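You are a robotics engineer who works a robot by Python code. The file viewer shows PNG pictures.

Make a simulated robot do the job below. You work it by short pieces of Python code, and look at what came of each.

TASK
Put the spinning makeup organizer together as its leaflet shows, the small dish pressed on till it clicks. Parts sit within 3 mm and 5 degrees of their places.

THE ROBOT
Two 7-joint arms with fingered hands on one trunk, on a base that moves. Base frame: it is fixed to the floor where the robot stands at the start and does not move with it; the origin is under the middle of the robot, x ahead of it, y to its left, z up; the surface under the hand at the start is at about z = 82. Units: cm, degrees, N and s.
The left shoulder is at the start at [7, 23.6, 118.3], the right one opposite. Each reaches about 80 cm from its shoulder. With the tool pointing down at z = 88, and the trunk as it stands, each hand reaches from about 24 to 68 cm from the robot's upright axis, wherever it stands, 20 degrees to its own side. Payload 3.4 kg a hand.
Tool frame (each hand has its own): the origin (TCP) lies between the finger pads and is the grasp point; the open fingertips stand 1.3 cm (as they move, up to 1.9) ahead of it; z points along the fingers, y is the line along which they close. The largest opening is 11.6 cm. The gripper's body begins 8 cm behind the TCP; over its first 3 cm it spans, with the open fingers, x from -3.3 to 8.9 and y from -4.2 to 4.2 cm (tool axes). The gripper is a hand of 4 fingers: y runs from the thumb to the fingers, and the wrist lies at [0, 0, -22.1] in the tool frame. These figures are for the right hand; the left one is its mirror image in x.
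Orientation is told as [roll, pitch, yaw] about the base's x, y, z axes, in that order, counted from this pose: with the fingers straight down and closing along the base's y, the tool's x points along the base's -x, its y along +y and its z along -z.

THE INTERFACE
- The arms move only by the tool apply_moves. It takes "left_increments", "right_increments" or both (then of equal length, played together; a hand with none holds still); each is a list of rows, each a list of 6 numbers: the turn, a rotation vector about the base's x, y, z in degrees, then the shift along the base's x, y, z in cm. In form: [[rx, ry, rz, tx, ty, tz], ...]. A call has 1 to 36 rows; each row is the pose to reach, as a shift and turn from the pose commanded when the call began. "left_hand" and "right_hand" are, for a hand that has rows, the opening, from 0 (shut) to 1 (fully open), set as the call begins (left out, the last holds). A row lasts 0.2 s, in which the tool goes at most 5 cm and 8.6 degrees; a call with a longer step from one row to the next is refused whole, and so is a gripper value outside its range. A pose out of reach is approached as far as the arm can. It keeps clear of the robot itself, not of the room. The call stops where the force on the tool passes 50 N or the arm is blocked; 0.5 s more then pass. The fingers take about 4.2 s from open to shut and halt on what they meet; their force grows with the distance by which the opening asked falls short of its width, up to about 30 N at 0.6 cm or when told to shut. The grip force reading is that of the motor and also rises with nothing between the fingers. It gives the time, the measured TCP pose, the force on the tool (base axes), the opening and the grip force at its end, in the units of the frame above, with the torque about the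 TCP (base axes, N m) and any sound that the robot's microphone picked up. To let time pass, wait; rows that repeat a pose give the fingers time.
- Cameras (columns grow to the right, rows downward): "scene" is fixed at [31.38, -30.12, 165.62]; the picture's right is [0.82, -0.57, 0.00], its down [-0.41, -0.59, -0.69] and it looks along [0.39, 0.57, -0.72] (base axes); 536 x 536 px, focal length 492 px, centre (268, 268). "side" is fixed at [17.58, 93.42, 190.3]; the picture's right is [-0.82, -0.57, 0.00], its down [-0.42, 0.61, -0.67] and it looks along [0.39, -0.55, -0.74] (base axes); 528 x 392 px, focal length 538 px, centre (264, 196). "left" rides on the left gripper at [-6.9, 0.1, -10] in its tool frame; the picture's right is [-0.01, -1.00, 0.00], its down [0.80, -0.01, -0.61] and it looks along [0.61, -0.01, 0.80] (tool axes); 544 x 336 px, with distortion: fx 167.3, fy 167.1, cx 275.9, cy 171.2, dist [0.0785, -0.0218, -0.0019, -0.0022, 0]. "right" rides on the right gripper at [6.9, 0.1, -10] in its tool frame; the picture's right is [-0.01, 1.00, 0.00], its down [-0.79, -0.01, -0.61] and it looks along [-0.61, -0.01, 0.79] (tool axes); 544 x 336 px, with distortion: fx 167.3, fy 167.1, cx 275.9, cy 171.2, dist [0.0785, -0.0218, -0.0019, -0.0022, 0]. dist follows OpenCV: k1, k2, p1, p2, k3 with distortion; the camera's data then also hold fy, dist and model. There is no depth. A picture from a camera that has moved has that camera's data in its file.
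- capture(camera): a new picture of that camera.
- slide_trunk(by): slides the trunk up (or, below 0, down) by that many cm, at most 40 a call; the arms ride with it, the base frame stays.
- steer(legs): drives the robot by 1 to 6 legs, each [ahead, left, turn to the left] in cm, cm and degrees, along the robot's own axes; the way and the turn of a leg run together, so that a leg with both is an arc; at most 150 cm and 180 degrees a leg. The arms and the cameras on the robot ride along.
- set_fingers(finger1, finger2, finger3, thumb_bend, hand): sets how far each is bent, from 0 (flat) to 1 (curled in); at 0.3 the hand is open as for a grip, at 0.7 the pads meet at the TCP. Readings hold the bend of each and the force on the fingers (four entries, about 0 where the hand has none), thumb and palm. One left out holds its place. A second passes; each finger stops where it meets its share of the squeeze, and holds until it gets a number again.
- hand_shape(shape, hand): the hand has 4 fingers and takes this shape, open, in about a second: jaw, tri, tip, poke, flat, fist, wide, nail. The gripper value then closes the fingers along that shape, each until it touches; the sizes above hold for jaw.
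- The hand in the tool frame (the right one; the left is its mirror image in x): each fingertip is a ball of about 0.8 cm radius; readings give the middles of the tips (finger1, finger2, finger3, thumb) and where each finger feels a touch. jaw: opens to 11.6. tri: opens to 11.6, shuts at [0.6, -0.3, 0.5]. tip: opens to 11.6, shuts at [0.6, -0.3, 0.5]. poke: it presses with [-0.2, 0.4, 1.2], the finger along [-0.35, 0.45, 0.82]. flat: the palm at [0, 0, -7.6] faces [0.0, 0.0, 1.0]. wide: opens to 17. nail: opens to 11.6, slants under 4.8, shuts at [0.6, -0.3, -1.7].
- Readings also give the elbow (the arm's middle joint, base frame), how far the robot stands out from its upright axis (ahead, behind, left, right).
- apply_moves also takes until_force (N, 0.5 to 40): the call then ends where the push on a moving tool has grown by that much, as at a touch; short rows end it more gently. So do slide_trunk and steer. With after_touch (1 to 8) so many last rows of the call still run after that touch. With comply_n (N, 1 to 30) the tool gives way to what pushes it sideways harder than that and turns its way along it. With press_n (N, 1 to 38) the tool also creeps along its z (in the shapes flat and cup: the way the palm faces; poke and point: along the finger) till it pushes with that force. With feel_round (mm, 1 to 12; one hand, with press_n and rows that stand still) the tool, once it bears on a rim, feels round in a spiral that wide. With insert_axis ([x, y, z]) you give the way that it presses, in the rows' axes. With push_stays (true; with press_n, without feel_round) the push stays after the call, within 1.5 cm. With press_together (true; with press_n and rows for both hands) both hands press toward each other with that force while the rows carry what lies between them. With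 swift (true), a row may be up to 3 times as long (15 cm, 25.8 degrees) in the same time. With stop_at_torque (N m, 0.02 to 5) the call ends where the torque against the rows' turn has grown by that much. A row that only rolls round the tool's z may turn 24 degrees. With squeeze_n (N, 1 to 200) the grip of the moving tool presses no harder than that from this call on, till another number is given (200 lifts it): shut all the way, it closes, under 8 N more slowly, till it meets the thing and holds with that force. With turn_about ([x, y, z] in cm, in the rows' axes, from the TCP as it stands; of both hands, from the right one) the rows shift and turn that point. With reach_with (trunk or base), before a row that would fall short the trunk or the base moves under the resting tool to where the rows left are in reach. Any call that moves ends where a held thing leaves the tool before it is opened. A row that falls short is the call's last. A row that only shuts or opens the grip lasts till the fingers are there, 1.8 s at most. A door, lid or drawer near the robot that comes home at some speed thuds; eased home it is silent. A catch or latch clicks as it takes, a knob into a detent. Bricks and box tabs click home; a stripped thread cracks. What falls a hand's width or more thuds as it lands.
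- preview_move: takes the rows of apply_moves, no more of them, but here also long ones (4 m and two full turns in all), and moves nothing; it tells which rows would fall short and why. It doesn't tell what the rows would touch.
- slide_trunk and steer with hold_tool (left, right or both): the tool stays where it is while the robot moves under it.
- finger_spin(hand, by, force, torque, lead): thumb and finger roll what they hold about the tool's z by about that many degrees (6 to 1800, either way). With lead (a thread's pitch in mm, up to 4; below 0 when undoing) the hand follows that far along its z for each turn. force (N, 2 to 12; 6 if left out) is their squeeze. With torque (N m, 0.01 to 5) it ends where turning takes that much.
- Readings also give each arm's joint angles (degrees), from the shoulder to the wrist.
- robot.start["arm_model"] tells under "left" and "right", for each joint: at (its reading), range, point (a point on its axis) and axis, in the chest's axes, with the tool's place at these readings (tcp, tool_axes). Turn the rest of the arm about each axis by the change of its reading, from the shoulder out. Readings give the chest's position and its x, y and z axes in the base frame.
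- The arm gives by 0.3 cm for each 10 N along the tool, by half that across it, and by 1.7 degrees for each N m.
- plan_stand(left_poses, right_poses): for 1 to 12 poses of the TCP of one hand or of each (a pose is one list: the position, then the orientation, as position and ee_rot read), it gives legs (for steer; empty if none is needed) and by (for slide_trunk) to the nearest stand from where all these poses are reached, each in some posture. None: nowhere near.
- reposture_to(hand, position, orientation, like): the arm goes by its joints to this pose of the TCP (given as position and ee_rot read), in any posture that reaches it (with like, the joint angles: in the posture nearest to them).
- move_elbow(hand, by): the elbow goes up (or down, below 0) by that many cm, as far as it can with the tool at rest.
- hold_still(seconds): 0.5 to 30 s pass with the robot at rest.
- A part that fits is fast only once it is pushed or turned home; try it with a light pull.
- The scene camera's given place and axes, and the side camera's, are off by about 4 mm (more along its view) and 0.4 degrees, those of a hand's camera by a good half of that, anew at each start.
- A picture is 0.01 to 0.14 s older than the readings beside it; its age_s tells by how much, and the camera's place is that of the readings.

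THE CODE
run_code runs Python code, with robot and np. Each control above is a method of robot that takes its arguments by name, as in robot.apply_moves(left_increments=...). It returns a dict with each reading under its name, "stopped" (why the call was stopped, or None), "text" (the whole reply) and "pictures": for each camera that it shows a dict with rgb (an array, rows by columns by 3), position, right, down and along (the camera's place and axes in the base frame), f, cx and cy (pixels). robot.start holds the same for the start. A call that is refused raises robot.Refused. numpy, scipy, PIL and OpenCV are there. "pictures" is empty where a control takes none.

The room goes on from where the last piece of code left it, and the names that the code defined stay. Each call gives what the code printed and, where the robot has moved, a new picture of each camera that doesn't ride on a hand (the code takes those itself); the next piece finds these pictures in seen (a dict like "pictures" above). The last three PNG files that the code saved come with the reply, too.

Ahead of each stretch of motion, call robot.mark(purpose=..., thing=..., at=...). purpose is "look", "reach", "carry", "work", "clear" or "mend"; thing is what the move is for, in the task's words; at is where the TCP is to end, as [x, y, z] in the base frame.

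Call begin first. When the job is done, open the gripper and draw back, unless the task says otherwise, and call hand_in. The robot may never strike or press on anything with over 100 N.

Request:
begin()

```text
The code runs in /workdir/runs/start0.
time_s: 0.0
left_position: [47.69, 29.01, 111.08]
left_ee_rot: [-0.1, 0.1, -0.1]
left_force: [0.2, -0.1, 0.0]
left_torque: [0.0, 0.0, 0.01]
left_width: 11.61
left_finger_force: 0.2
left_shape: jaw
left_bend: [0.3, 0.3, 0.3, 0.3]
left_finger forces: [0.1, 0.1, 0.1, 0.1, 0.1, 0.0]
left_fingertips: [[-1.98, 6.63, 0.45], [1.94, 6.59, 0.6], [1.92, -6.6, 0.5], [-1.86, -6.66, 0.49]]
left_joint angles: [92.5, 55.4, -66.5, 94.9, -86.1, 115.2, -49.3]
left_elbow: [24.5, 44.77, 120.28]
right_position: [56.07, -10.24, 105.22]
right_ee_rot: [0.0, 0.1, 0.0]
right_force: [-0.1, 0.0, -0.5]
right_torque: [0.05, 0.01, -0.03]
right_width: 11.61
right_finger_force: 0.1
right_shape: jaw
right_bend: [0.3, 0.3, 0.3, 0.3]
right_finger forces: [0.0, 0.1, 0.0, 0.1, 0.0, 0.0]
right_fingertips: [[1.85, 6.61, 0.5], [-1.92, 6.63, 0.42], [-1.89, -6.59, 0.52], [1.89, -6.58, 0.61]]
right_joint angles: [89.3, 19.0, -71.0, 67.6, -98.1, 106.9, 137.3]
right_elbow: [33.63, -29.58, 119.12]
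trunk travel left (down, up): [-69.0, 25.0]
robot x, y, heading: [-0.03, -0.25, -0.1]
stands out: [61.0, 26.3, 52.0, 37.3]
chest position: [0.32, -0.03, 118.31]
chest axes: [[1.0, 0.0, -0.0033], [0.0, 1.0, -0.0008], [0.0033, 0.0008, 1.0]]
at 0 s; pictures: scene, side
```

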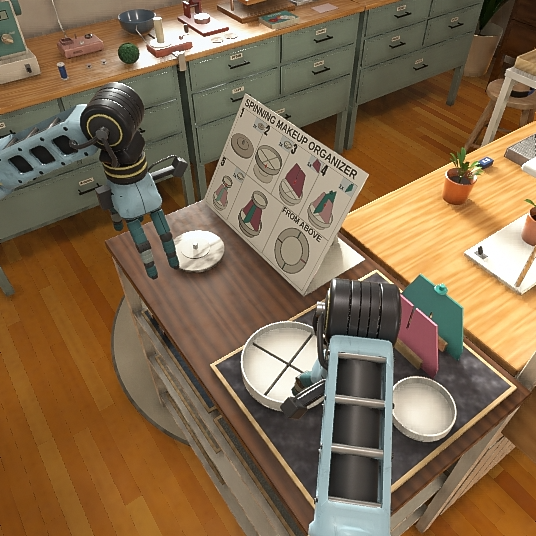

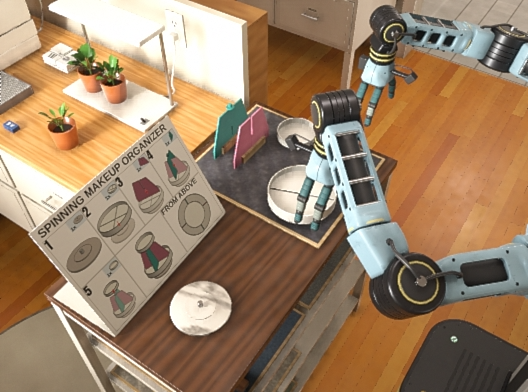

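```python
from PIL import Image
import cv2
print(robot.start.keys())
P={}
for c in ['scene','side','left','right']:
    r=robot.capture(camera=c)
    P[c]=r['pictures'][c]
    print(c,{k:v for k,v in P[c].items() if k!='rgb'})
def crop(p,box,s,name):
    im=Image.fromarray(p['rgb'] if isinstance(p,dict) else p).crop(box)
    im=im.resize((int(im.width*s),int(im.height*s)),Image.LANCZOS); im.save(name)
crop(P['scene'],(190,80,380,310),5,'a.png')
crop(P['left'],(0,0,544,336),2,'b.png')
crop(P['right'],(0,0,544,336),2,'c.png')
```

```text
dict_keys(['stopped', 'text', 'time_s', 'left_position', 'left_ee_rot', 'left_force', 'left_torque', 'left_width', 'left_finger_force', 'left_shape', 'left_bend', 'left_finger forces', 'left_fingertips', 'left_joint angles', 'left_elbow', 'right_position', 'right_ee_rot', 'right_force', 'right_torque', 'right_width', 'right_finger_force', 'right_shape', 'right_bend', 'right_finger forces', 'right_fingertips', 'right_joint angles', 'right_elbow', 'trunk travel left (down, up)', 'robot x, y, heading', 'stands out', 'chest position', 'chest axes', 'pictures', 'arm_model'])
scene {'position': array([ 31.38, -30.12, 165.62]), 'right': array([ 0.8229, -0.5682,  0.    ]), 'down': array([-0.409 , -0.5924, -0.6941]), 'along': array([ 0.3944,  0.5712, -0.7198]), 'f': 491.6, 'cx': 268.0, 'cy': 268.0, 'age_s': 0.1}
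side {'position': array([ 17.58,  93.42, 190.3 ]), 'right': array([-0.8198, -0.5727,  0.    ]), 'down': array([-0.4239,  0.6067, -0.6725]), 'along': array([ 0.3851, -0.5513, -0.7401]), 'f': 538.5, 'cx': 264.0, 'cy': 196.0, 'age_s': 0.107}
left {'position': array([ 54.6 ,  29.13, 121.14]), 'right': array([ 1.01e-02, -1.00e+00, -1.00e-04]), 'down': array([-0.7944, -0.0081,  0.6074]), 'along': array([-0.6073, -0.006 , -0.7944]), 'f': 167.3, 'cx': 275.9, 'cy': 171.2, 'fy': 167.1, 'dist': array([ 0.0785, -0.0218, -0.0019, -0.0022,  0.    ]), 'model': 'radial', 'age_s': 0.04}
right {'position': array([ 49.07, -10.29, 115.14]), 'right': array([1.01e-02, 1.00e+00, 2.00e-04]), 'down': array([ 0.7955, -0.0081,  0.6058]), 'along': array([ 0.6058, -0.0059, -0.7956]), 'f': 167.3, 'cx': 275.9, 'cy': 171.2, 'fy': 167.1, 'dist': array([ 0.0785, -0.0218, -0.0019, -0.0022,  0.    ]), 'model': 'radial', 'age_s': 0.037}
at 0 s; pictures: a.png, b.png, c.png
```

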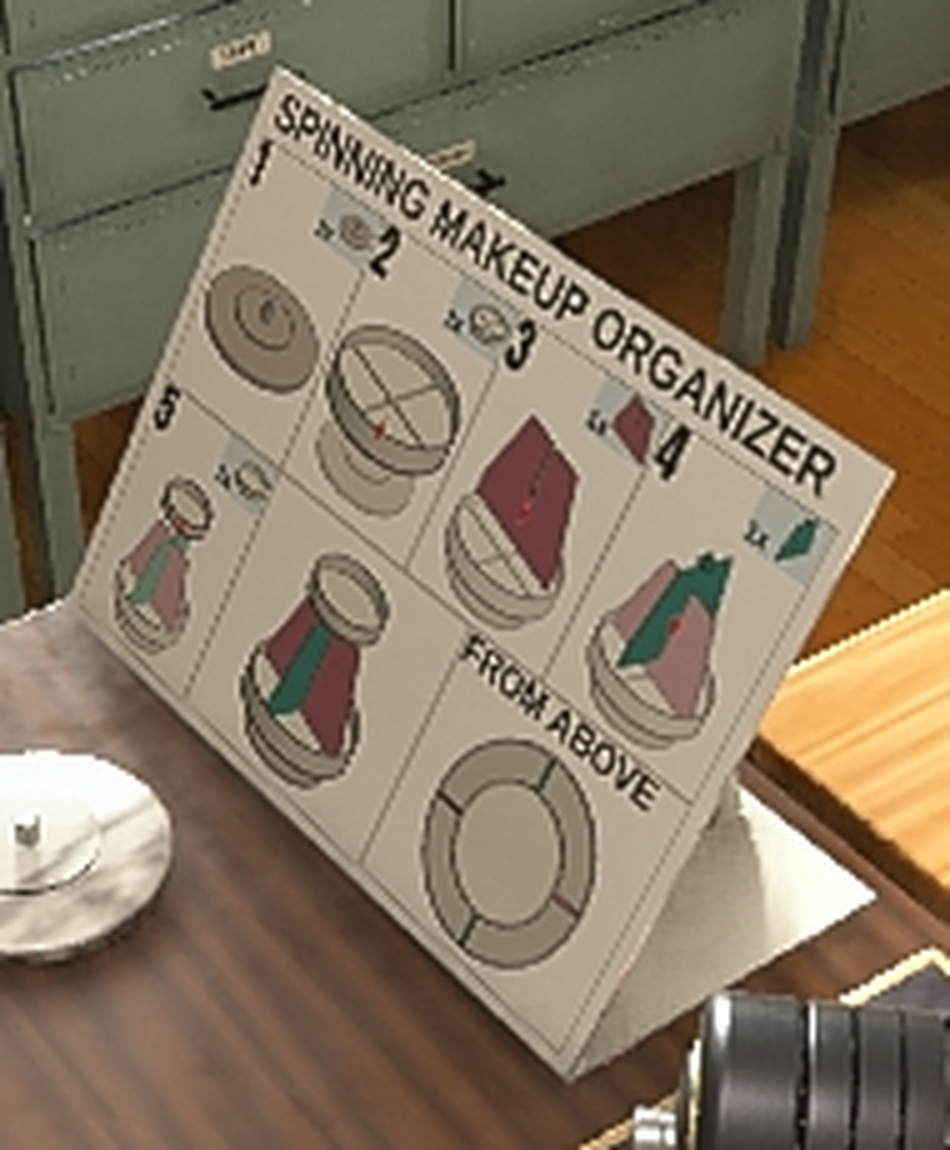

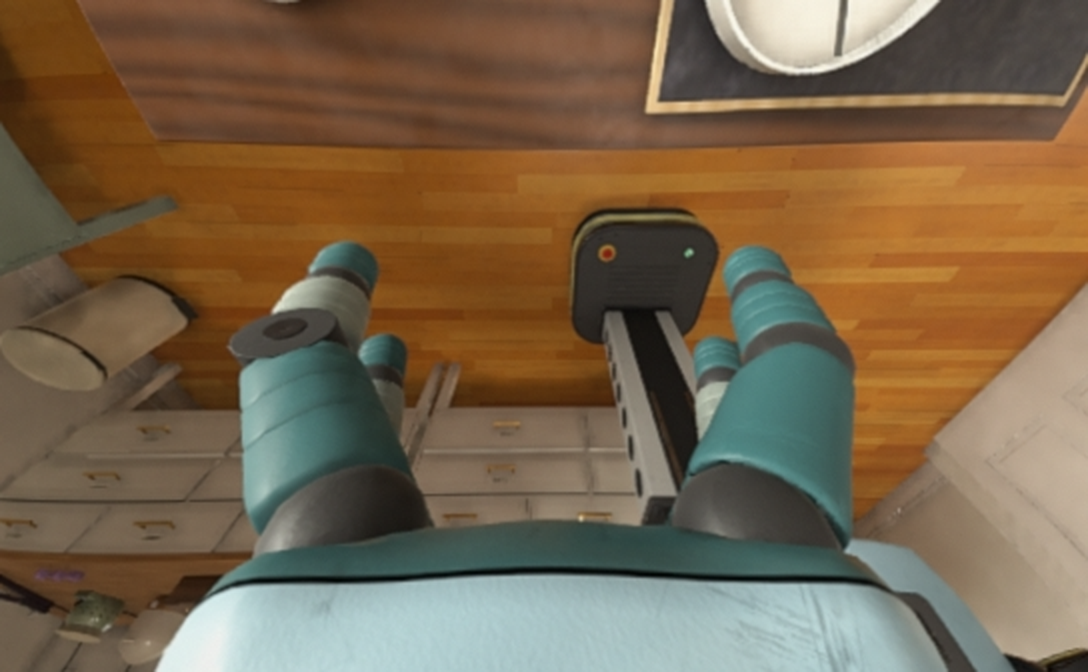

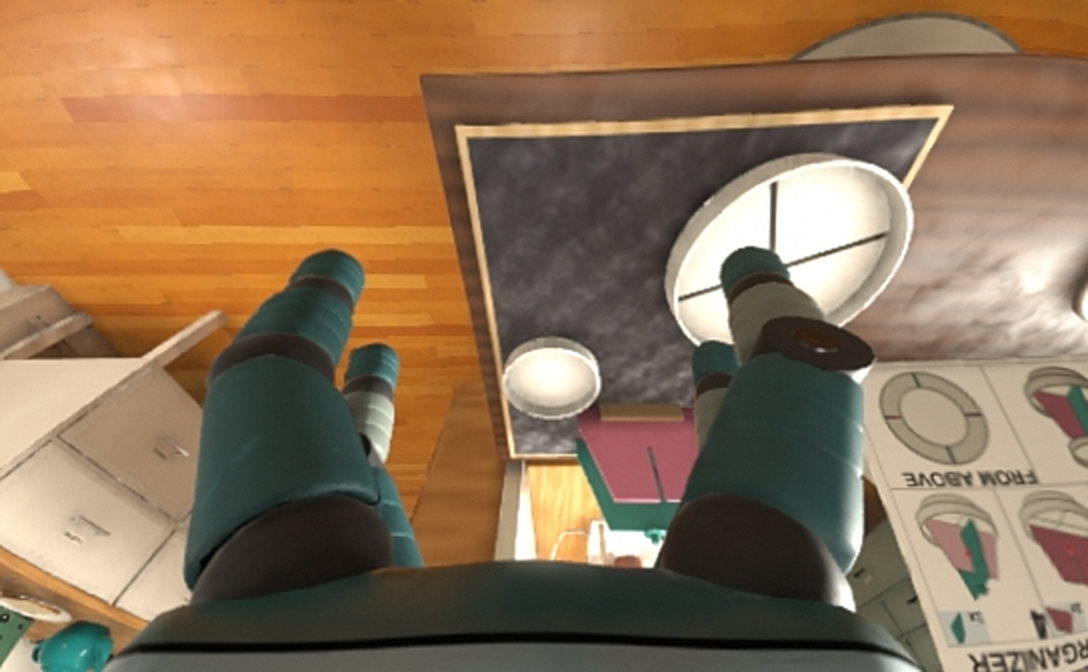

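```python
crop(P['side'],(20,110,240,345),5,'a.png')
crop(P['side'],(190,85,360,250),6,'b.png')
crop(P['scene'],(225,260,480,460),5,'c.png')
```

```text
at 0 s; pictures: a.png, b.png, c.png
```

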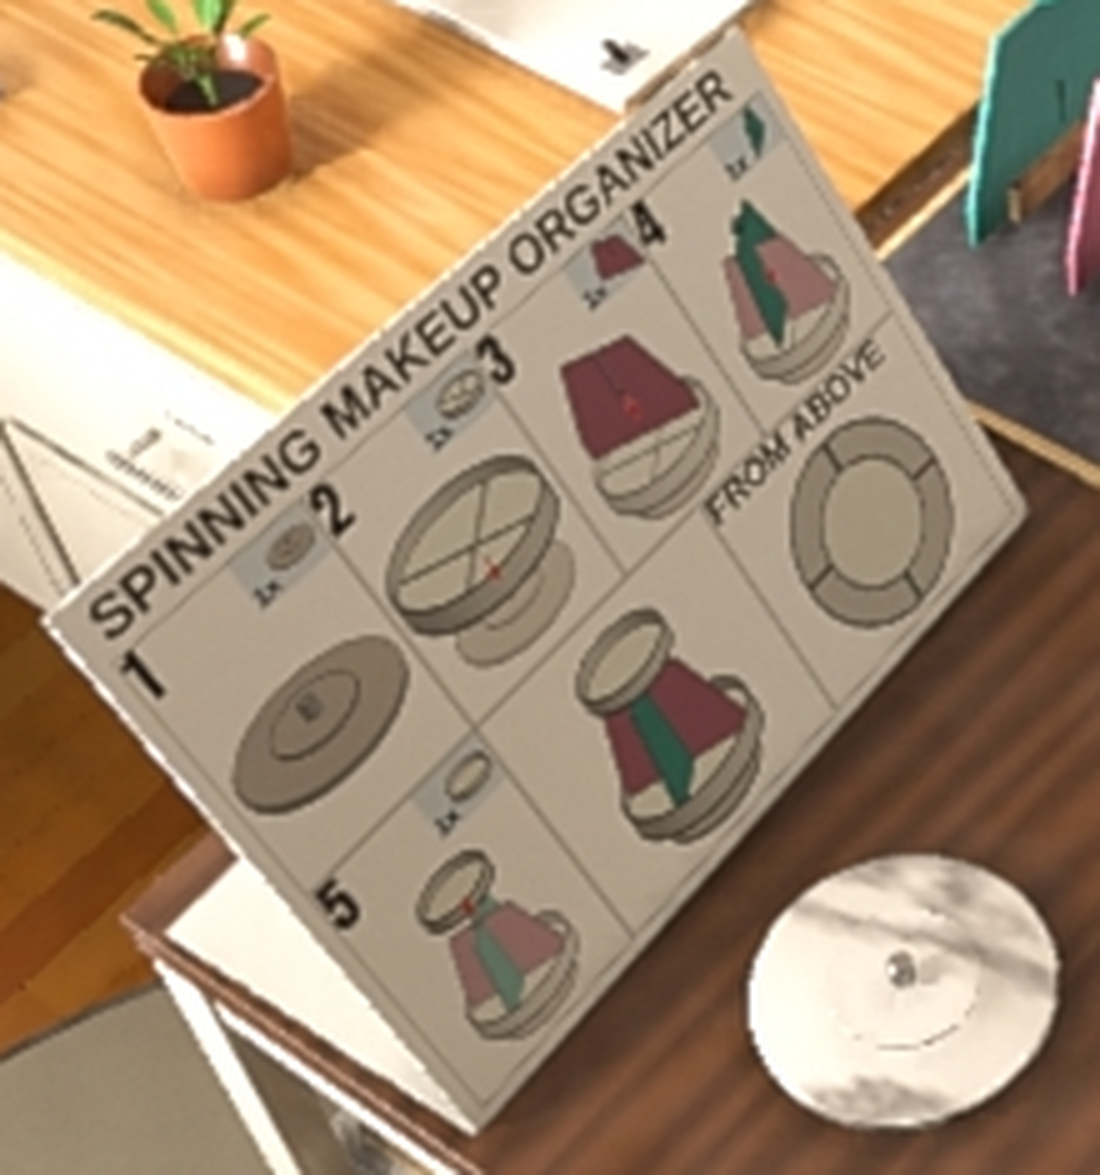

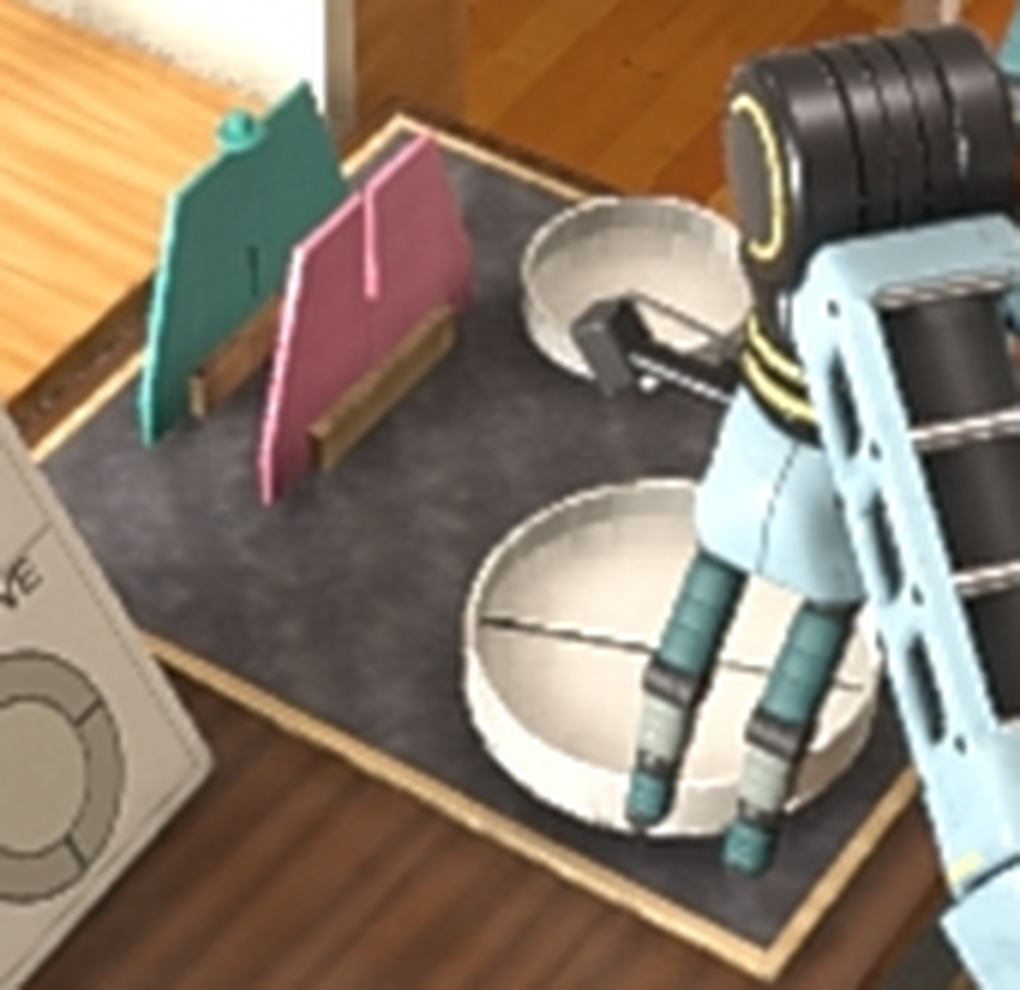

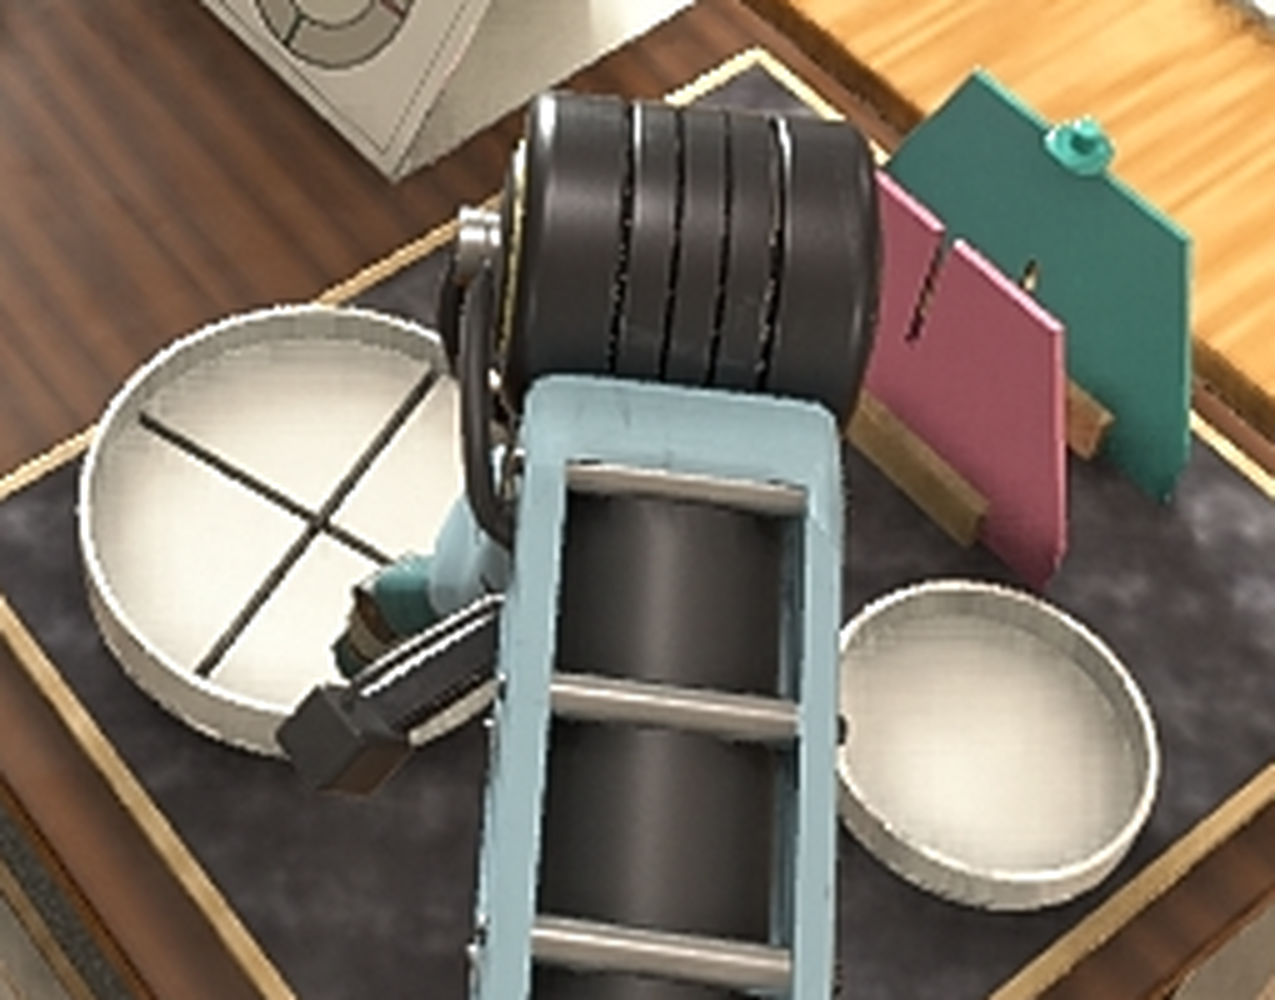

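```python
from scipy.spatial.transform import Rotation as Rot
from scipy.optimize import least_squares
from PIL import ImageDraw
def K(p): return np.array([[p['f'],0,p['cx']],[0,p.get('fy',p['f']),p['cy']],[0,0,1.]])
def Rc(p):
    M=np.array([p['right'],p['down'],p['along']],float); U,_,V=np.linalg.svd(M); return U@V
def ray(p,uv):
    uv=np.array(uv,float).reshape(-1,1,2)
    d=np.array(p.get('dist',np.zeros(5)),float)
    n=cv2.undistortPointsIter(uv,K(p),d,None,None,(3,100,1e-9)).reshape(-1,2)
    v=np.c_[n,np.ones(len(n))]@Rc(p); v/=np.linalg.norm(v,axis=1)[:,None]
    return v if len(v)>1 else v[0]
def proj(p,X):
    X=np.array(X,float).reshape(-1,3); c=(X-p['position'])@Rc(p).T
    d=np.array(p.get('dist',np.zeros(5)),float)
    uv,_=cv2.projectPoints(c,np.zeros(3),np.zeros(3),K(p),d); uv=uv.reshape(-1,2)
    return uv if len(uv)>1 else uv[0]
def onz(p,uv,z):
    v=ray(p,uv); t=(z-p['position'][2])/v[...,2]; return p['position']+v*np.array(t)[...,None]
def tri(*obs):
    A=np.zeros((3,3));b=np.zeros(3)
    for p,uv in obs:
        v=ray(p,uv);M=np.eye(3)-np.outer(v,v);A+=M;b+=M@p['position']
    X=np.linalg.solve(A,b)
    return X.round(2),[np.round(proj(p,X)-uv,1) for p,uv in obs]
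def grid(p,box,s,name,step=10,over=None):
    im=Image.fromarray(p['rgb']).crop(box); im=im.resize((int(im.width*s),int(im.height*s)),Image.BICUBIC)
    d=ImageDraw.Draw(im)
    for u in range((box[0]//step+1)*step,box[2],step):
        d.line([((u-box[0])*s,0),((u-box[0])*s,8)],fill=(255,255,0)); d.text(((u-box[0])*s-8,10),str(u),fill=(255,255,0))
        for v in range((box[1]//step+1)*step,box[3],step):
            x,y=(u-box[0])*s,(v-box[1])*s; d.ellipse([x-1,y-1,x+1,y+1],fill=(0,120,255))
    for v in range((box[1]//step+1)*step,box[3],step):
        d.line([(0,(v-box[1])*s),(8,(v-box[1])*s)],fill=(255,255,0)); d.text((10,(v-box[1])*s-5),str(v),fill=(255,255,0))
    if over is not None:
        for uv in np.array(proj(p,over)).reshape(-1,2):
            x,y=(uv[0]-box[0])*s,(uv[1]-box[1])*s; d.ellipse([x-1.5,y-1.5,x+1.5,y+1.5],fill=(255,0,0))
    im.save(name)
S,D,L,R=P['scene'],P['side'],P['left'],P['right']
sc=lambda x,y:(225+x/5,260+y/5); sd=lambda x,y:(190+x/6,85+y/6)
print('green TL',tri((S,sc(978,70)),(D,sd(175,197))))
print('green TR',tri((S,sc(1190,238)),(D,sd(306,82))))
print('knob',tri((S,sc(1087,128)),(D,sd(237,120))))
print('pink TR',tri((S,sc(1061,326)),(D,sd(428,133))))
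print('pink slot',tri((S,sc(950,237)),(D,sd(367,187))))
print('pin',tri((S,(190+27/5,80+820/5)),(D,(20+900/5,110+960/5))))
print('mat near left',tri((S,(210.5,364)),(D,sd(770,982)),(L,(323,57)),(R,(477,52))))
print('mat far right',tri((S,(516,387)),(D,sd(400,113)),(R,(254.5,230))))
grid(S,(160,220,240,285),14,'a.png')
grid(D,(160,270,240,345),14,'b.png')
grid(R,(240,60,480,290),5,'c.png')
```

```text
green TL (array([92.89,  6.83, 96.23]), [array([ 0.2, -0.2]), array([0.1, 0.2])])
green TR (array([93.09, -3.41, 96.15]), [array([ 0.3, -0.3]), array([0.2, 0.2])])
knob (array([93.09,  1.86, 97.31]), [array([ 0.3, -0.3]), array([0.1, 0.2])])
pink TR (array([86.12, -3.51, 96.21]), [array([ 0.4, -0.4]), array([0.2, 0.3])])
pink slot (array([85.88,  1.52, 96.39]), [array([ 0.8, -0.8]), array([0.5, 0.6])])
pin (array([65.54, 49.73, 85.53]), [array([-0.1,  0.1]), array([-0.1, -0.1])])
mat near left (array([52.05, 20.26, 82.97]), [array([-1.7,  1.2]), array([0.9, 0.7]), array([ 0.7, -0.3]), array([-1. ,  4.8])])
mat far right (array([ 97.5 , -17.34,  83.23]), [array([2.1, 0.7]), array([0.7, 0.7]), array([1.1, 0.5])])
at 0 s; pictures: a.png, b.png, c.png
```

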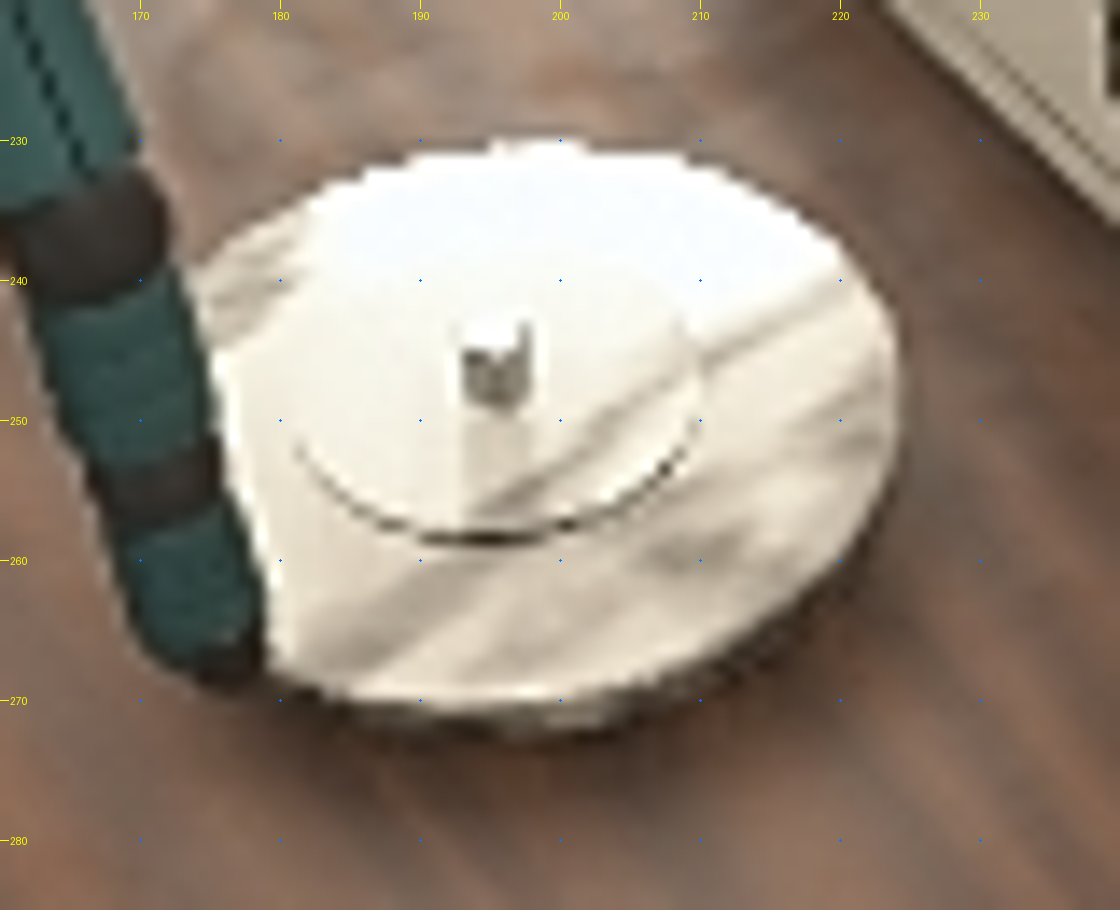

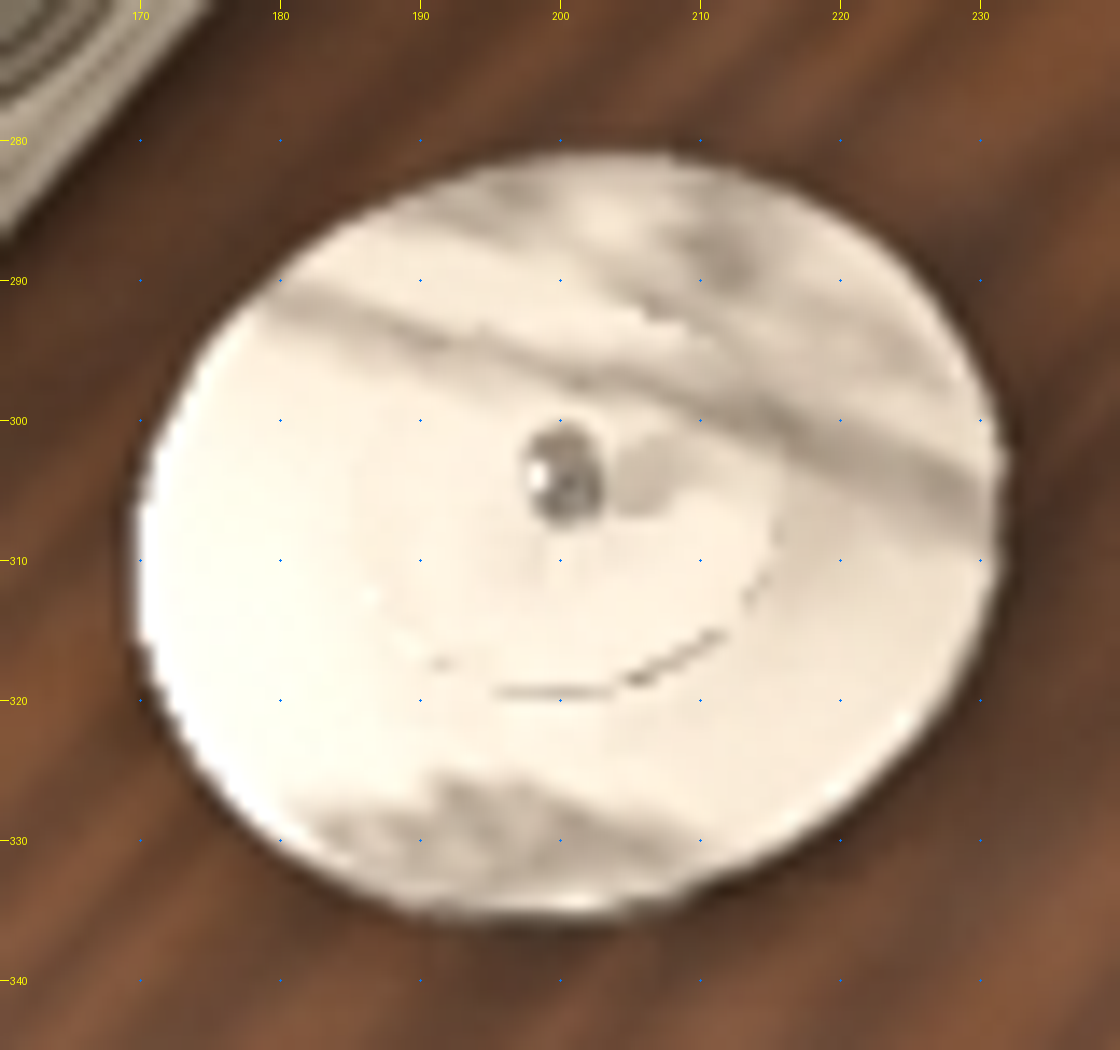

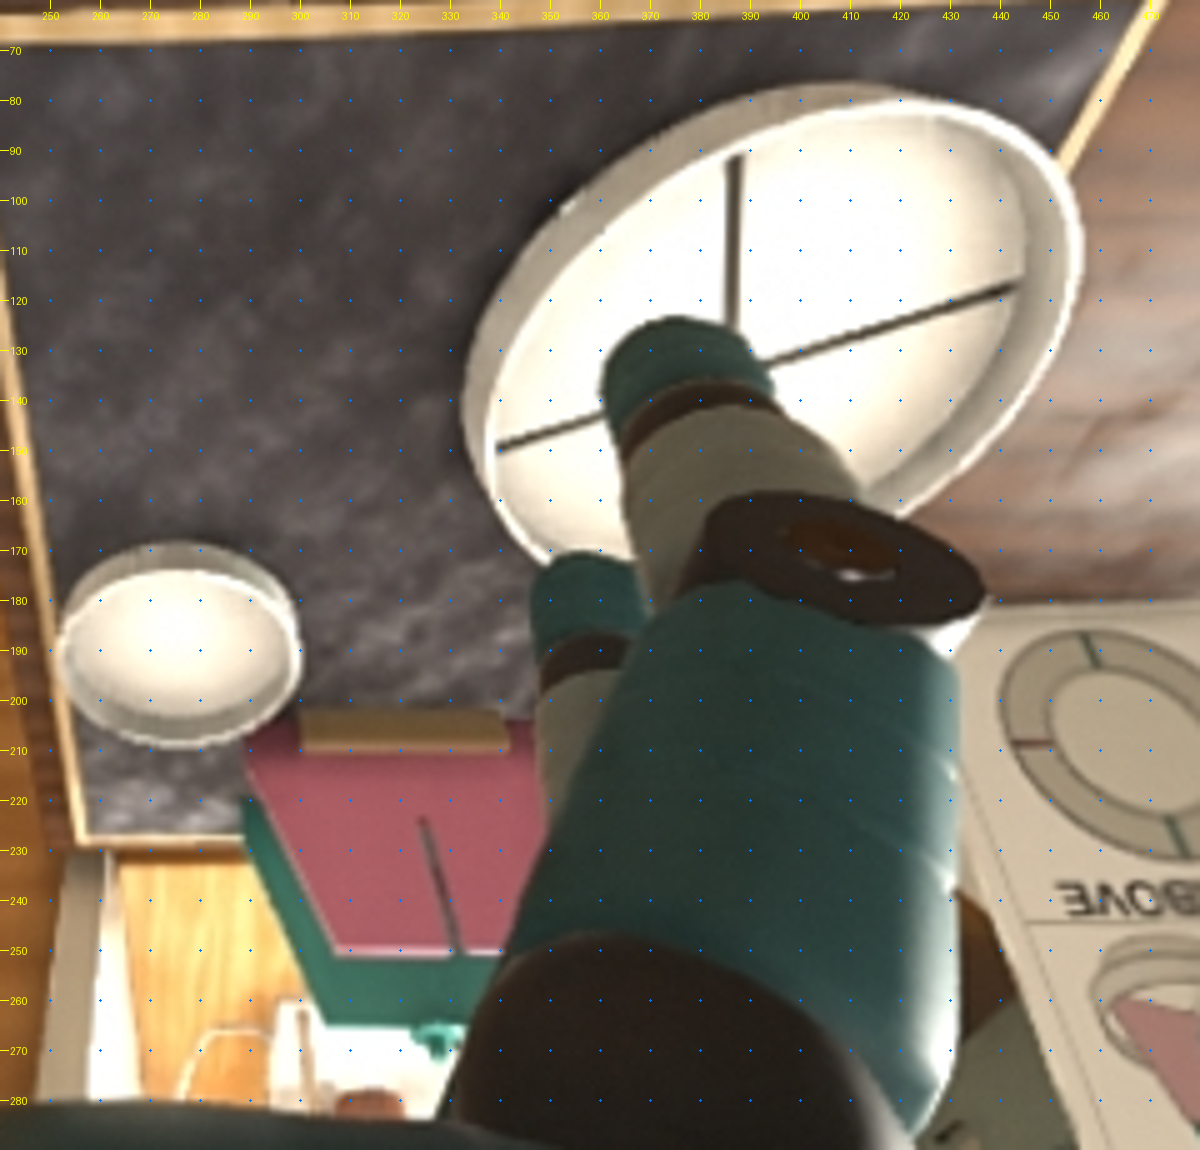

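```python
grid(S,(230,310,340,420),10,'a.png')
grid(D,(260,110,345,230),9,'b.png')
grid(S,(380,265,480,450),6,'c.png')
```

```text
at 0 s; pictures: a.png, b.png, c.png
```

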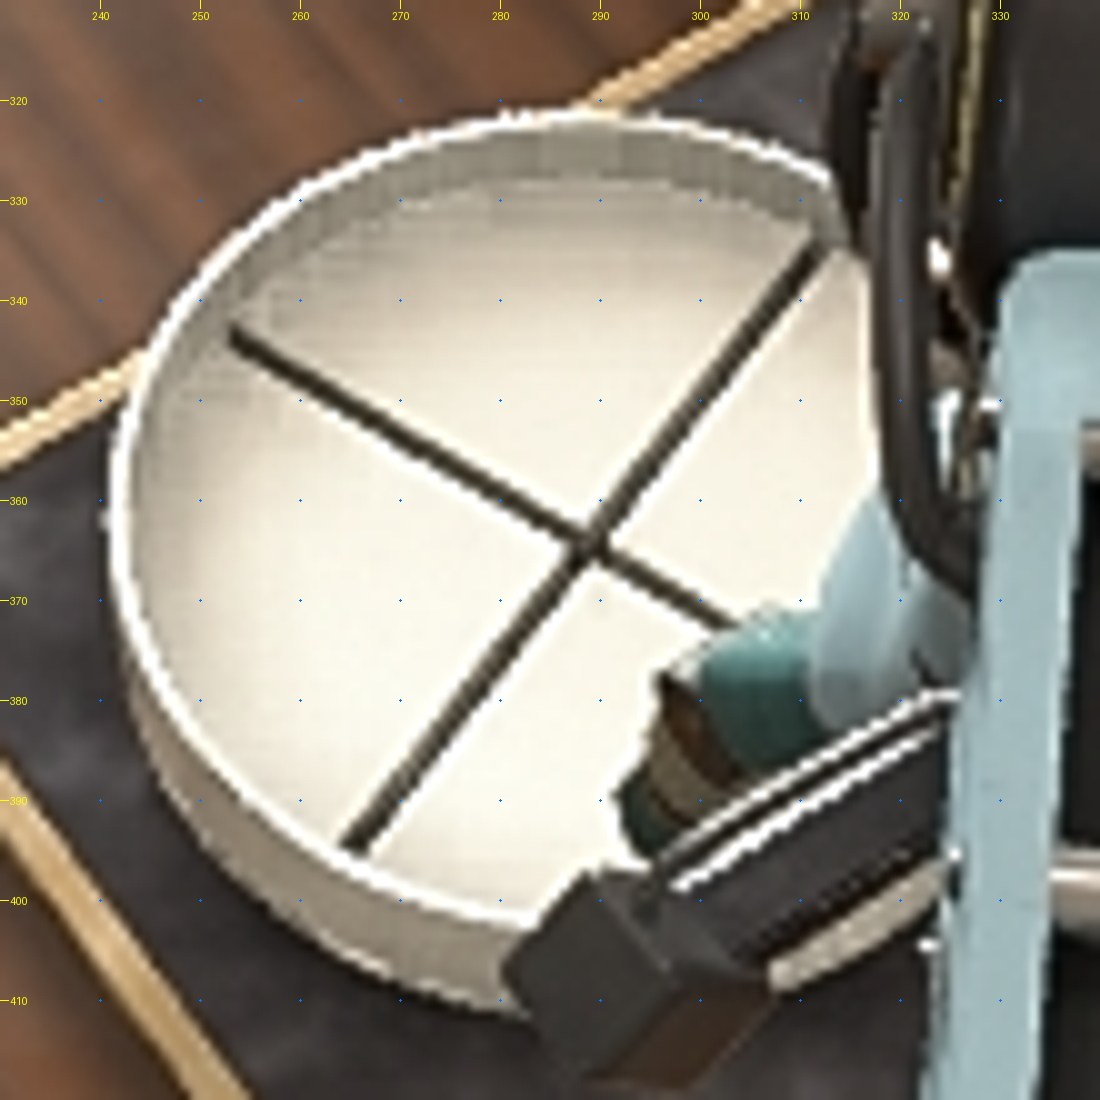

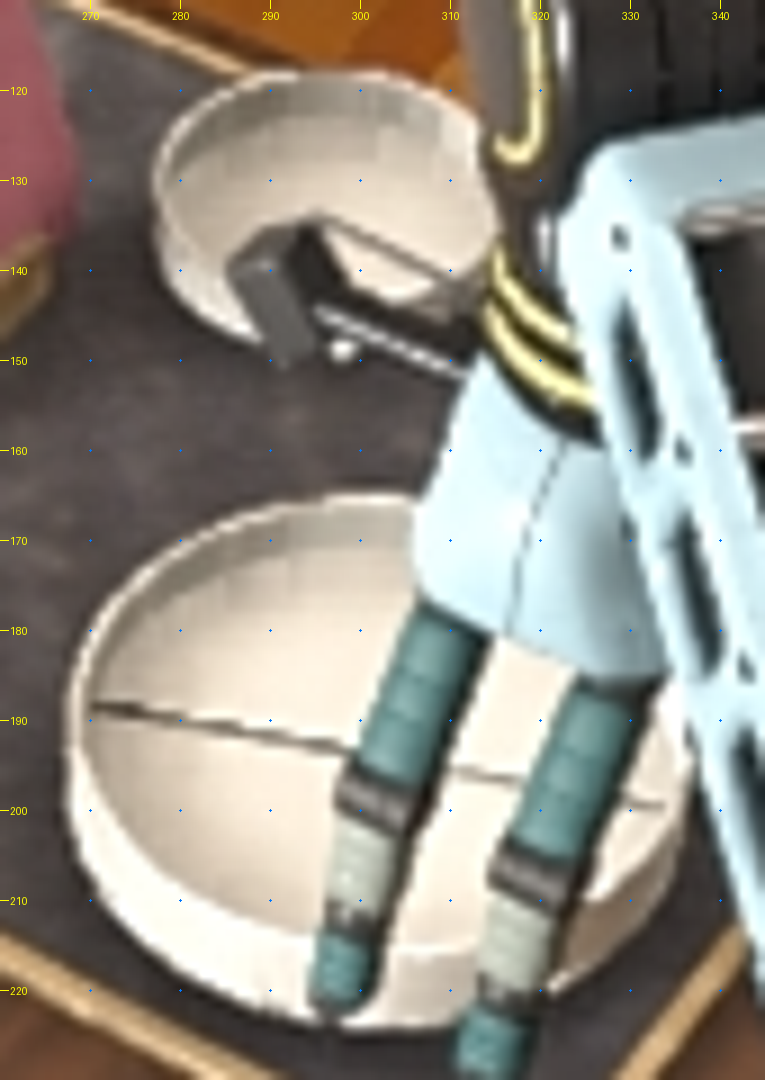

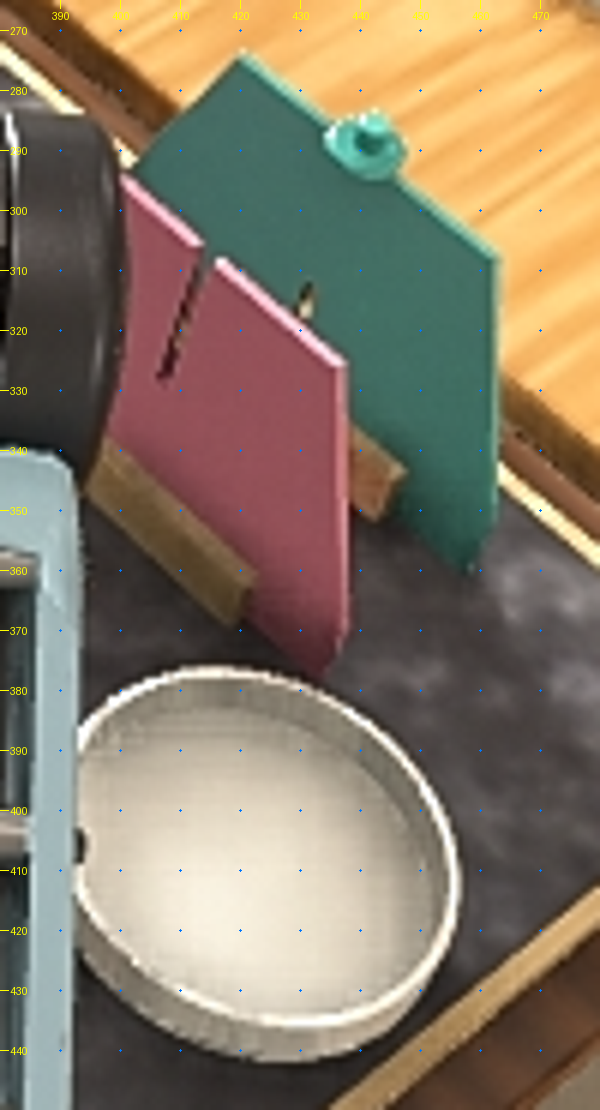

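```python
def circ(c,n=72):
    a=np.linspace(0,2*np.pi,n,endpoint=False); return np.c_[c[0]+c[3]*np.cos(a),c[1]+c[3]*np.sin(a),np.full(n,c[2])]
def fitc(obs,x0,z=None):
    def f(x):
        r=[]
        for p,uv in obs:
            X=onz(p,np.array(uv),x[2] if z is None else z); r+=list(np.hypot(X[:,0]-x[0],X[:,1]-x[1])-x[3])
        return np.array(r)
    s=least_squares(f,x0); return s.x.round(2),round(float(np.std(s.fun)),3)
g=lambda box,s,pts:np.array(pts)/s+np.array(box[:2])
tS=g((230,310),10,[(820,175),(700,130),(580,118),(450,133),(330,180),(220,265),(145,375),(118,500),(135,625),(200,740),(300,835),(400,888),(520,918)])
tD=g((260,110),9,[(400,499),(300,504),(200,537),(120,600),(75,700),(92,800),(160,885),(260,935),(420,950),(600,895),(680,790)])
tR=g((240,60),5,[(540,555),(495,480),(495,400),(550,295),(640,205),(760,135),(900,103),(1010,135),(1075,230),(1055,330),(985,440),(910,505)])
print('tray',fitc([(S,tS),(D,tD)],[62,10,86,9]),fitc([(S,tS),(R,tR)],[62,10,86,9]),fitc([(S,tS),(D,tD),(R,tR)],[62,10,86,9]))
dS=g((380,265),6,[(85,730),(140,685),(220,671),(320,695),(400,755),(448,835),(452,905),(410,985),(310,1022),(200,1003),(120,945),(80,885)])
dD=g((260,110),9,[(470,115),(410,82),(330,72),(250,84),(185,122),(157,180),(185,250)])
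dR=g((240,60),5,[(60,650),(90,598),(180,570),(270,597),(298,655),(265,717),(180,746),(95,717)])
print('dish',fitc([(S,dS),(D,dD)],[78,-10,86,5]),fitc([(S,dS),(R,dR)],[78,-10,86,5]),fitc([(S,dS),(D,dD),(R,dR)],[78,-10,86,5]))
bS=g((160,220),14,[(200,265),(330,185),(440,152),(560,140),(700,162),(820,235),(890,330),(895,430),(840,545),(700,650),(520,698),(350,690)])
bD=g((160,270),14,[(135,540),(190,370),(330,235),(480,167),(620,150),(800,190),(940,305),(1003,460)])
print('base',fitc([(S,bS),(D,bD)],[65,50,83,7]))
print('groove end',tri((S,(312,334.3)),(D,(270,188.4))), tri((S,(253,343.5)),(R,(443.8,117))))
for z in [83.5,84,84.5]:
    print(z,onz(S,[(289.2,364.5),(312,334.3),(265,394),(253,343.5),(302,372)],z).round(2).tolist())
print('pink bottom',tri((S,(433,378)),(R,(289,204))), onz(D,sd(267,503),82.3), onz(S,(433,378),82.3),onz(S,(458,361),82.3),onz(D,sd(150,445),82.3))
print('table corner',tri((S,(106,241)),(L,(79.5,70))))
print('leaflet',tri((S,(190+275/5,80+66/5)),(D,(20+45/5,110+618/5))),tri((S,(190+895/5,80+470/5)),(D,(20+738/5,110+30/5))),tri((S,(190+570/5,80+1080/5)),(D,(20+1028/5,110+515/5))), onz(D,(20+475/5,110+1135/5),82))
print(robot.start['arm_model'])
```

```text
tray (array([63.88,  9.68, 87.95,  8.92]), 0.104) (array([63.62,  9.94, 87.57,  8.92]), 0.261) (array([63.67,  9.66, 87.94,  8.94]), 0.281)
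dish (array([ 78.09, -10.45,  86.73,   5.73]), 0.145) (array([ 78.5 , -10.33,  85.6 ,   5.81]), 0.226) (array([ 78.  , -10.52,  86.45,   5.81]), 0.31)
base (array([65.46, 49.79, 83.78,  6.88]), 0.074)
groove end (array([71.8 , 12.86, 86.3 ]), [array([ 0.5, -0.5]), array([0.4, 0.4])]) (array([60.18, 17.21, 86.9 ]), [array([-1.5,  1.2]), array([-0.8,  2.4])])
83.5 [[64.91, 11.17, 83.5], [73.06, 14.34, 83.5], [57.41, 8.56, 83.5], [61.83, 19.32, 83.5], [65.94, 8.4, 83.5]]
84 [[64.71, 10.91, 84.0], [72.81, 14.07, 84.0], [57.25, 8.32, 84.0], [61.65, 19.02, 84.0], [65.73, 8.17, 84.0]]
84.5 [[64.51, 10.66, 84.5], [72.55, 13.8, 84.5], [57.09, 8.09, 84.5], [61.46, 18.72, 84.5], [65.52, 7.93, 84.5]]
pink bottom (array([86.57, -6.64, 82.  ]), [array([0.3, 1.1]), array([0.6, 0.4])]) [86.6157464   9.22431867 82.3       ] [86.51123782 -6.51460148 82.3       ] [93.54706599 -6.67213109 82.3       ] [93.61908339  9.29228547 82.3       ]
table corner (array([48.89, 65.  , 83.66]), [array([-0.1, -0.1]), array([ 0.1, -0.1])])
leaflet (array([ 91.35,  66.64, 108.97]), [array([-0.1,  0.2]), array([-0.2, -0.2])]) (array([ 93.38,  24.78, 108.81]), [array([-0.2,  0.2]), array([-0.2, -0.2])]) (array([78.41, 23.99, 82.73]), [array([-0.1,  0.1]), array([-0.1, -0.1])]) [76.7956686  65.76246657 82.        ]
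{'left': {'at': [92.54, 55.43, -66.51, 94.94, -86.13, 115.24, -49.31], 'range': [[-66.0, 170.0], [-23.0, 147.0], [-147.0, 147.0], [2.0, 144.0], [-164.0, 164.0], [-115.0, 115.0], [-172.0, 172.0]], 'point': [[6.61, 16.83, 0.04], [6.61, 23.52, 0.05], [11.26, 30.27, 0.28], [24.22, 44.54, 2.05], [32.66, 41.04, 6.41], [46.78, 28.87, 15.28], [46.81, 28.87, 9.78]], 'axis': [[0.0, -1.0, -0.0008], [-0.0476, -0.0008, 0.9989], [-0.5668, -0.8234, -0.0276], [0.3715, -0.2255, -0.9006], [-0.6838, 0.5897, -0.4297], [0.6517, 0.7585, 0.0039], [-0.0054, -0.0005, 1.0]], 'slides': [False, False, False, False, False, False, False], 'tcp': [46.9, 28.88, -6.86], 'tool_axes': [[-1.0, -0.0004, -0.0054], [-0.0004, 1.0, 0.0005], [0.0054, 0.0005, -1.0]]}, 'right': {'at': [89.31, 18.95, -71.05, 67.59, -98.08, 106.93, 137.35], 'range': [[-66.0, 170.0], [-23.0, 147.0], [-147.0, 147.0], [2.0, 144.0], [-164.0, 164.0], [-115.0, 115.0], [-172.0, 172.0]], 'point': [[6.61, -17.01, 0.02], [6.61, -23.7, 0.01], [14.37, -26.37, -0.06], [33.37, -30.02, 0.71], [41.82, -25.03, 3.2], [55.18, -10.52, 9.29], [55.21, -10.52, 3.79]], 'axis': [[0.0, -1.0, -0.0008], [-0.0087, 0.0008, -1.0], [0.9458, -0.3248, -0.0085], [-0.0972, -0.3079, 0.9464], [0.6471, 0.7029, 0.2952], [-0.735, 0.6781, -0.0033], [0.0052, 0.0008, -1.0]], 'slides': [False, False, False, False, False, False, False], 'tcp': [55.29, -10.51, -12.85], 'tool_axes': [[-1.0, 0.0007, -0.0052], [0.0007, 1.0, 0.0008], [0.0052, 0.0008, -1.0]]}}
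at 0 s; pictures: none, as the robot has not moved
```

```python
print('LED',tri((D,(454,339)),(L,(345,126.5))))
zb=tri((D,(454,339)),(L,(345,126.5)))[0][2]
print('base outline',onz(L,[(287,125),(295,108),(322,104),(350,108),(359,125),(350,160),(288,160)],zb).round(1))
print('table',onz(S,[(106,241),(230,480)],82.4).round(1),onz(R,[(210,37.5),(400,30)],82.4).round(1),onz(D,[(398,160),(45,293),(256,100)],82.4).round(1))
def ps(l=None,r=None):
    kw={}
    if l: kw['left_poses']=l
    if r: kw['right_poses']=r
    try:
        o=robot.plan_stand(**kw); print(o['text'] if isinstance(o,dict) and 'text' in o else o)
    except Exception as e: print('ERR',e)
ps([[63.9,18.6,87.5,0,0,0]],[[63.9,0.8,87.5,0,0,0]])
for yaw in (90,-90):
    print(yaw)
    ps(None,[[86.2,1.5,93,0,0,yaw]]); ps(None,[[93.1,1.5,93,0,0,yaw]])
    ps([[86.2,1.5,93,0,0,yaw]]); ps([[93.1,1.5,93,0,0,yaw]])
# floor map
def top(p,z,xr,yr,s):
    xs=np.arange(xr[1],xr[0],-1/s); ys=np.arange(yr[1],yr[0],-1/s)
    X,Y=np.meshgrid(xs,ys,indexing='ij'); W=np.c_[X.ravel(),Y.ravel(),np.full(X.size,z)]
    uv=proj(p,W).astype(np.float32)-0.5; c=(W-p['position'])@Rc(p).T
    uv[(c[:,2]<=0)|(np.hypot(c[:,0],c[:,1])>1.95*c[:,2])]=-10
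    return cv2.remap(p['rgb'],uv[:,0].reshape(X.shape),uv[:,1].reshape(X.shape),cv2.INTER_CUBIC)
crop(S,(0,0,536,536),2,'a.png'); crop(D,(0,0,528,392),2.2,'b.png')
Image.fromarray(np.vstack([top(p,0,(-20,160),(-160,140),2) for p in (S,D,R)])).save('c.png')
```

```text
LED (array([ 14.75, -12.49,  25.36]), [array([-1. ,  0.7]), array([0.5, 0.4])])
base outline [[ 15.9  22.2  25.4]
 [ 25.6  18.2  25.4]
 [ 27.7   3.7  25.4]
 [ 25.5 -11.9  25.4]
 [ 15.9 -19.9  25.4]
 [ -8.6 -21.7  25.4]
 [ -8.9  20.2  25.4]]
table [[49.2 66.4 82.4]
 [44.  -0.8 82.4]] [[ 49.  -20.   82.4]
 [ 48.6   7.7  82.4]] [[ 50.1 -20.6  82.4]
 [ 98.   67.2  82.4]
 [ 99.8 -19.8  82.4]]
legs: [[15.0, 7.5, 0.0]]
by: 0.0
90
legs: [[15.0, 7.5, 0.0], [0.0, 0.0, 60.0]]
by: 0.0
legs: [[15.0, 7.5, 0.0], [0.0, 0.0, 60.0]]
by: 0.0
legs: [[15.0, 0.0, 0.0], [0.0, 0.0, -60.0]]
by: 0.0
legs: [[52.5, -52.5, 0.0]]
by: 0.0
-90
legs: [[15.0, 7.5, 0.0], [0.0, 0.0, 60.0]]
by: 0.0
legs: [[15.0, 7.5, 0.0], [0.0, 0.0, 60.0]]
by: 0.0
legs: [[15.0, 0.0, 0.0], [0.0, 0.0, -60.0]]
by: 0.0
legs: [[52.5, -52.5, 0.0]]
by: 0.0
at 0 s; pictures: scene, side, a.png, b.png, c.png
```

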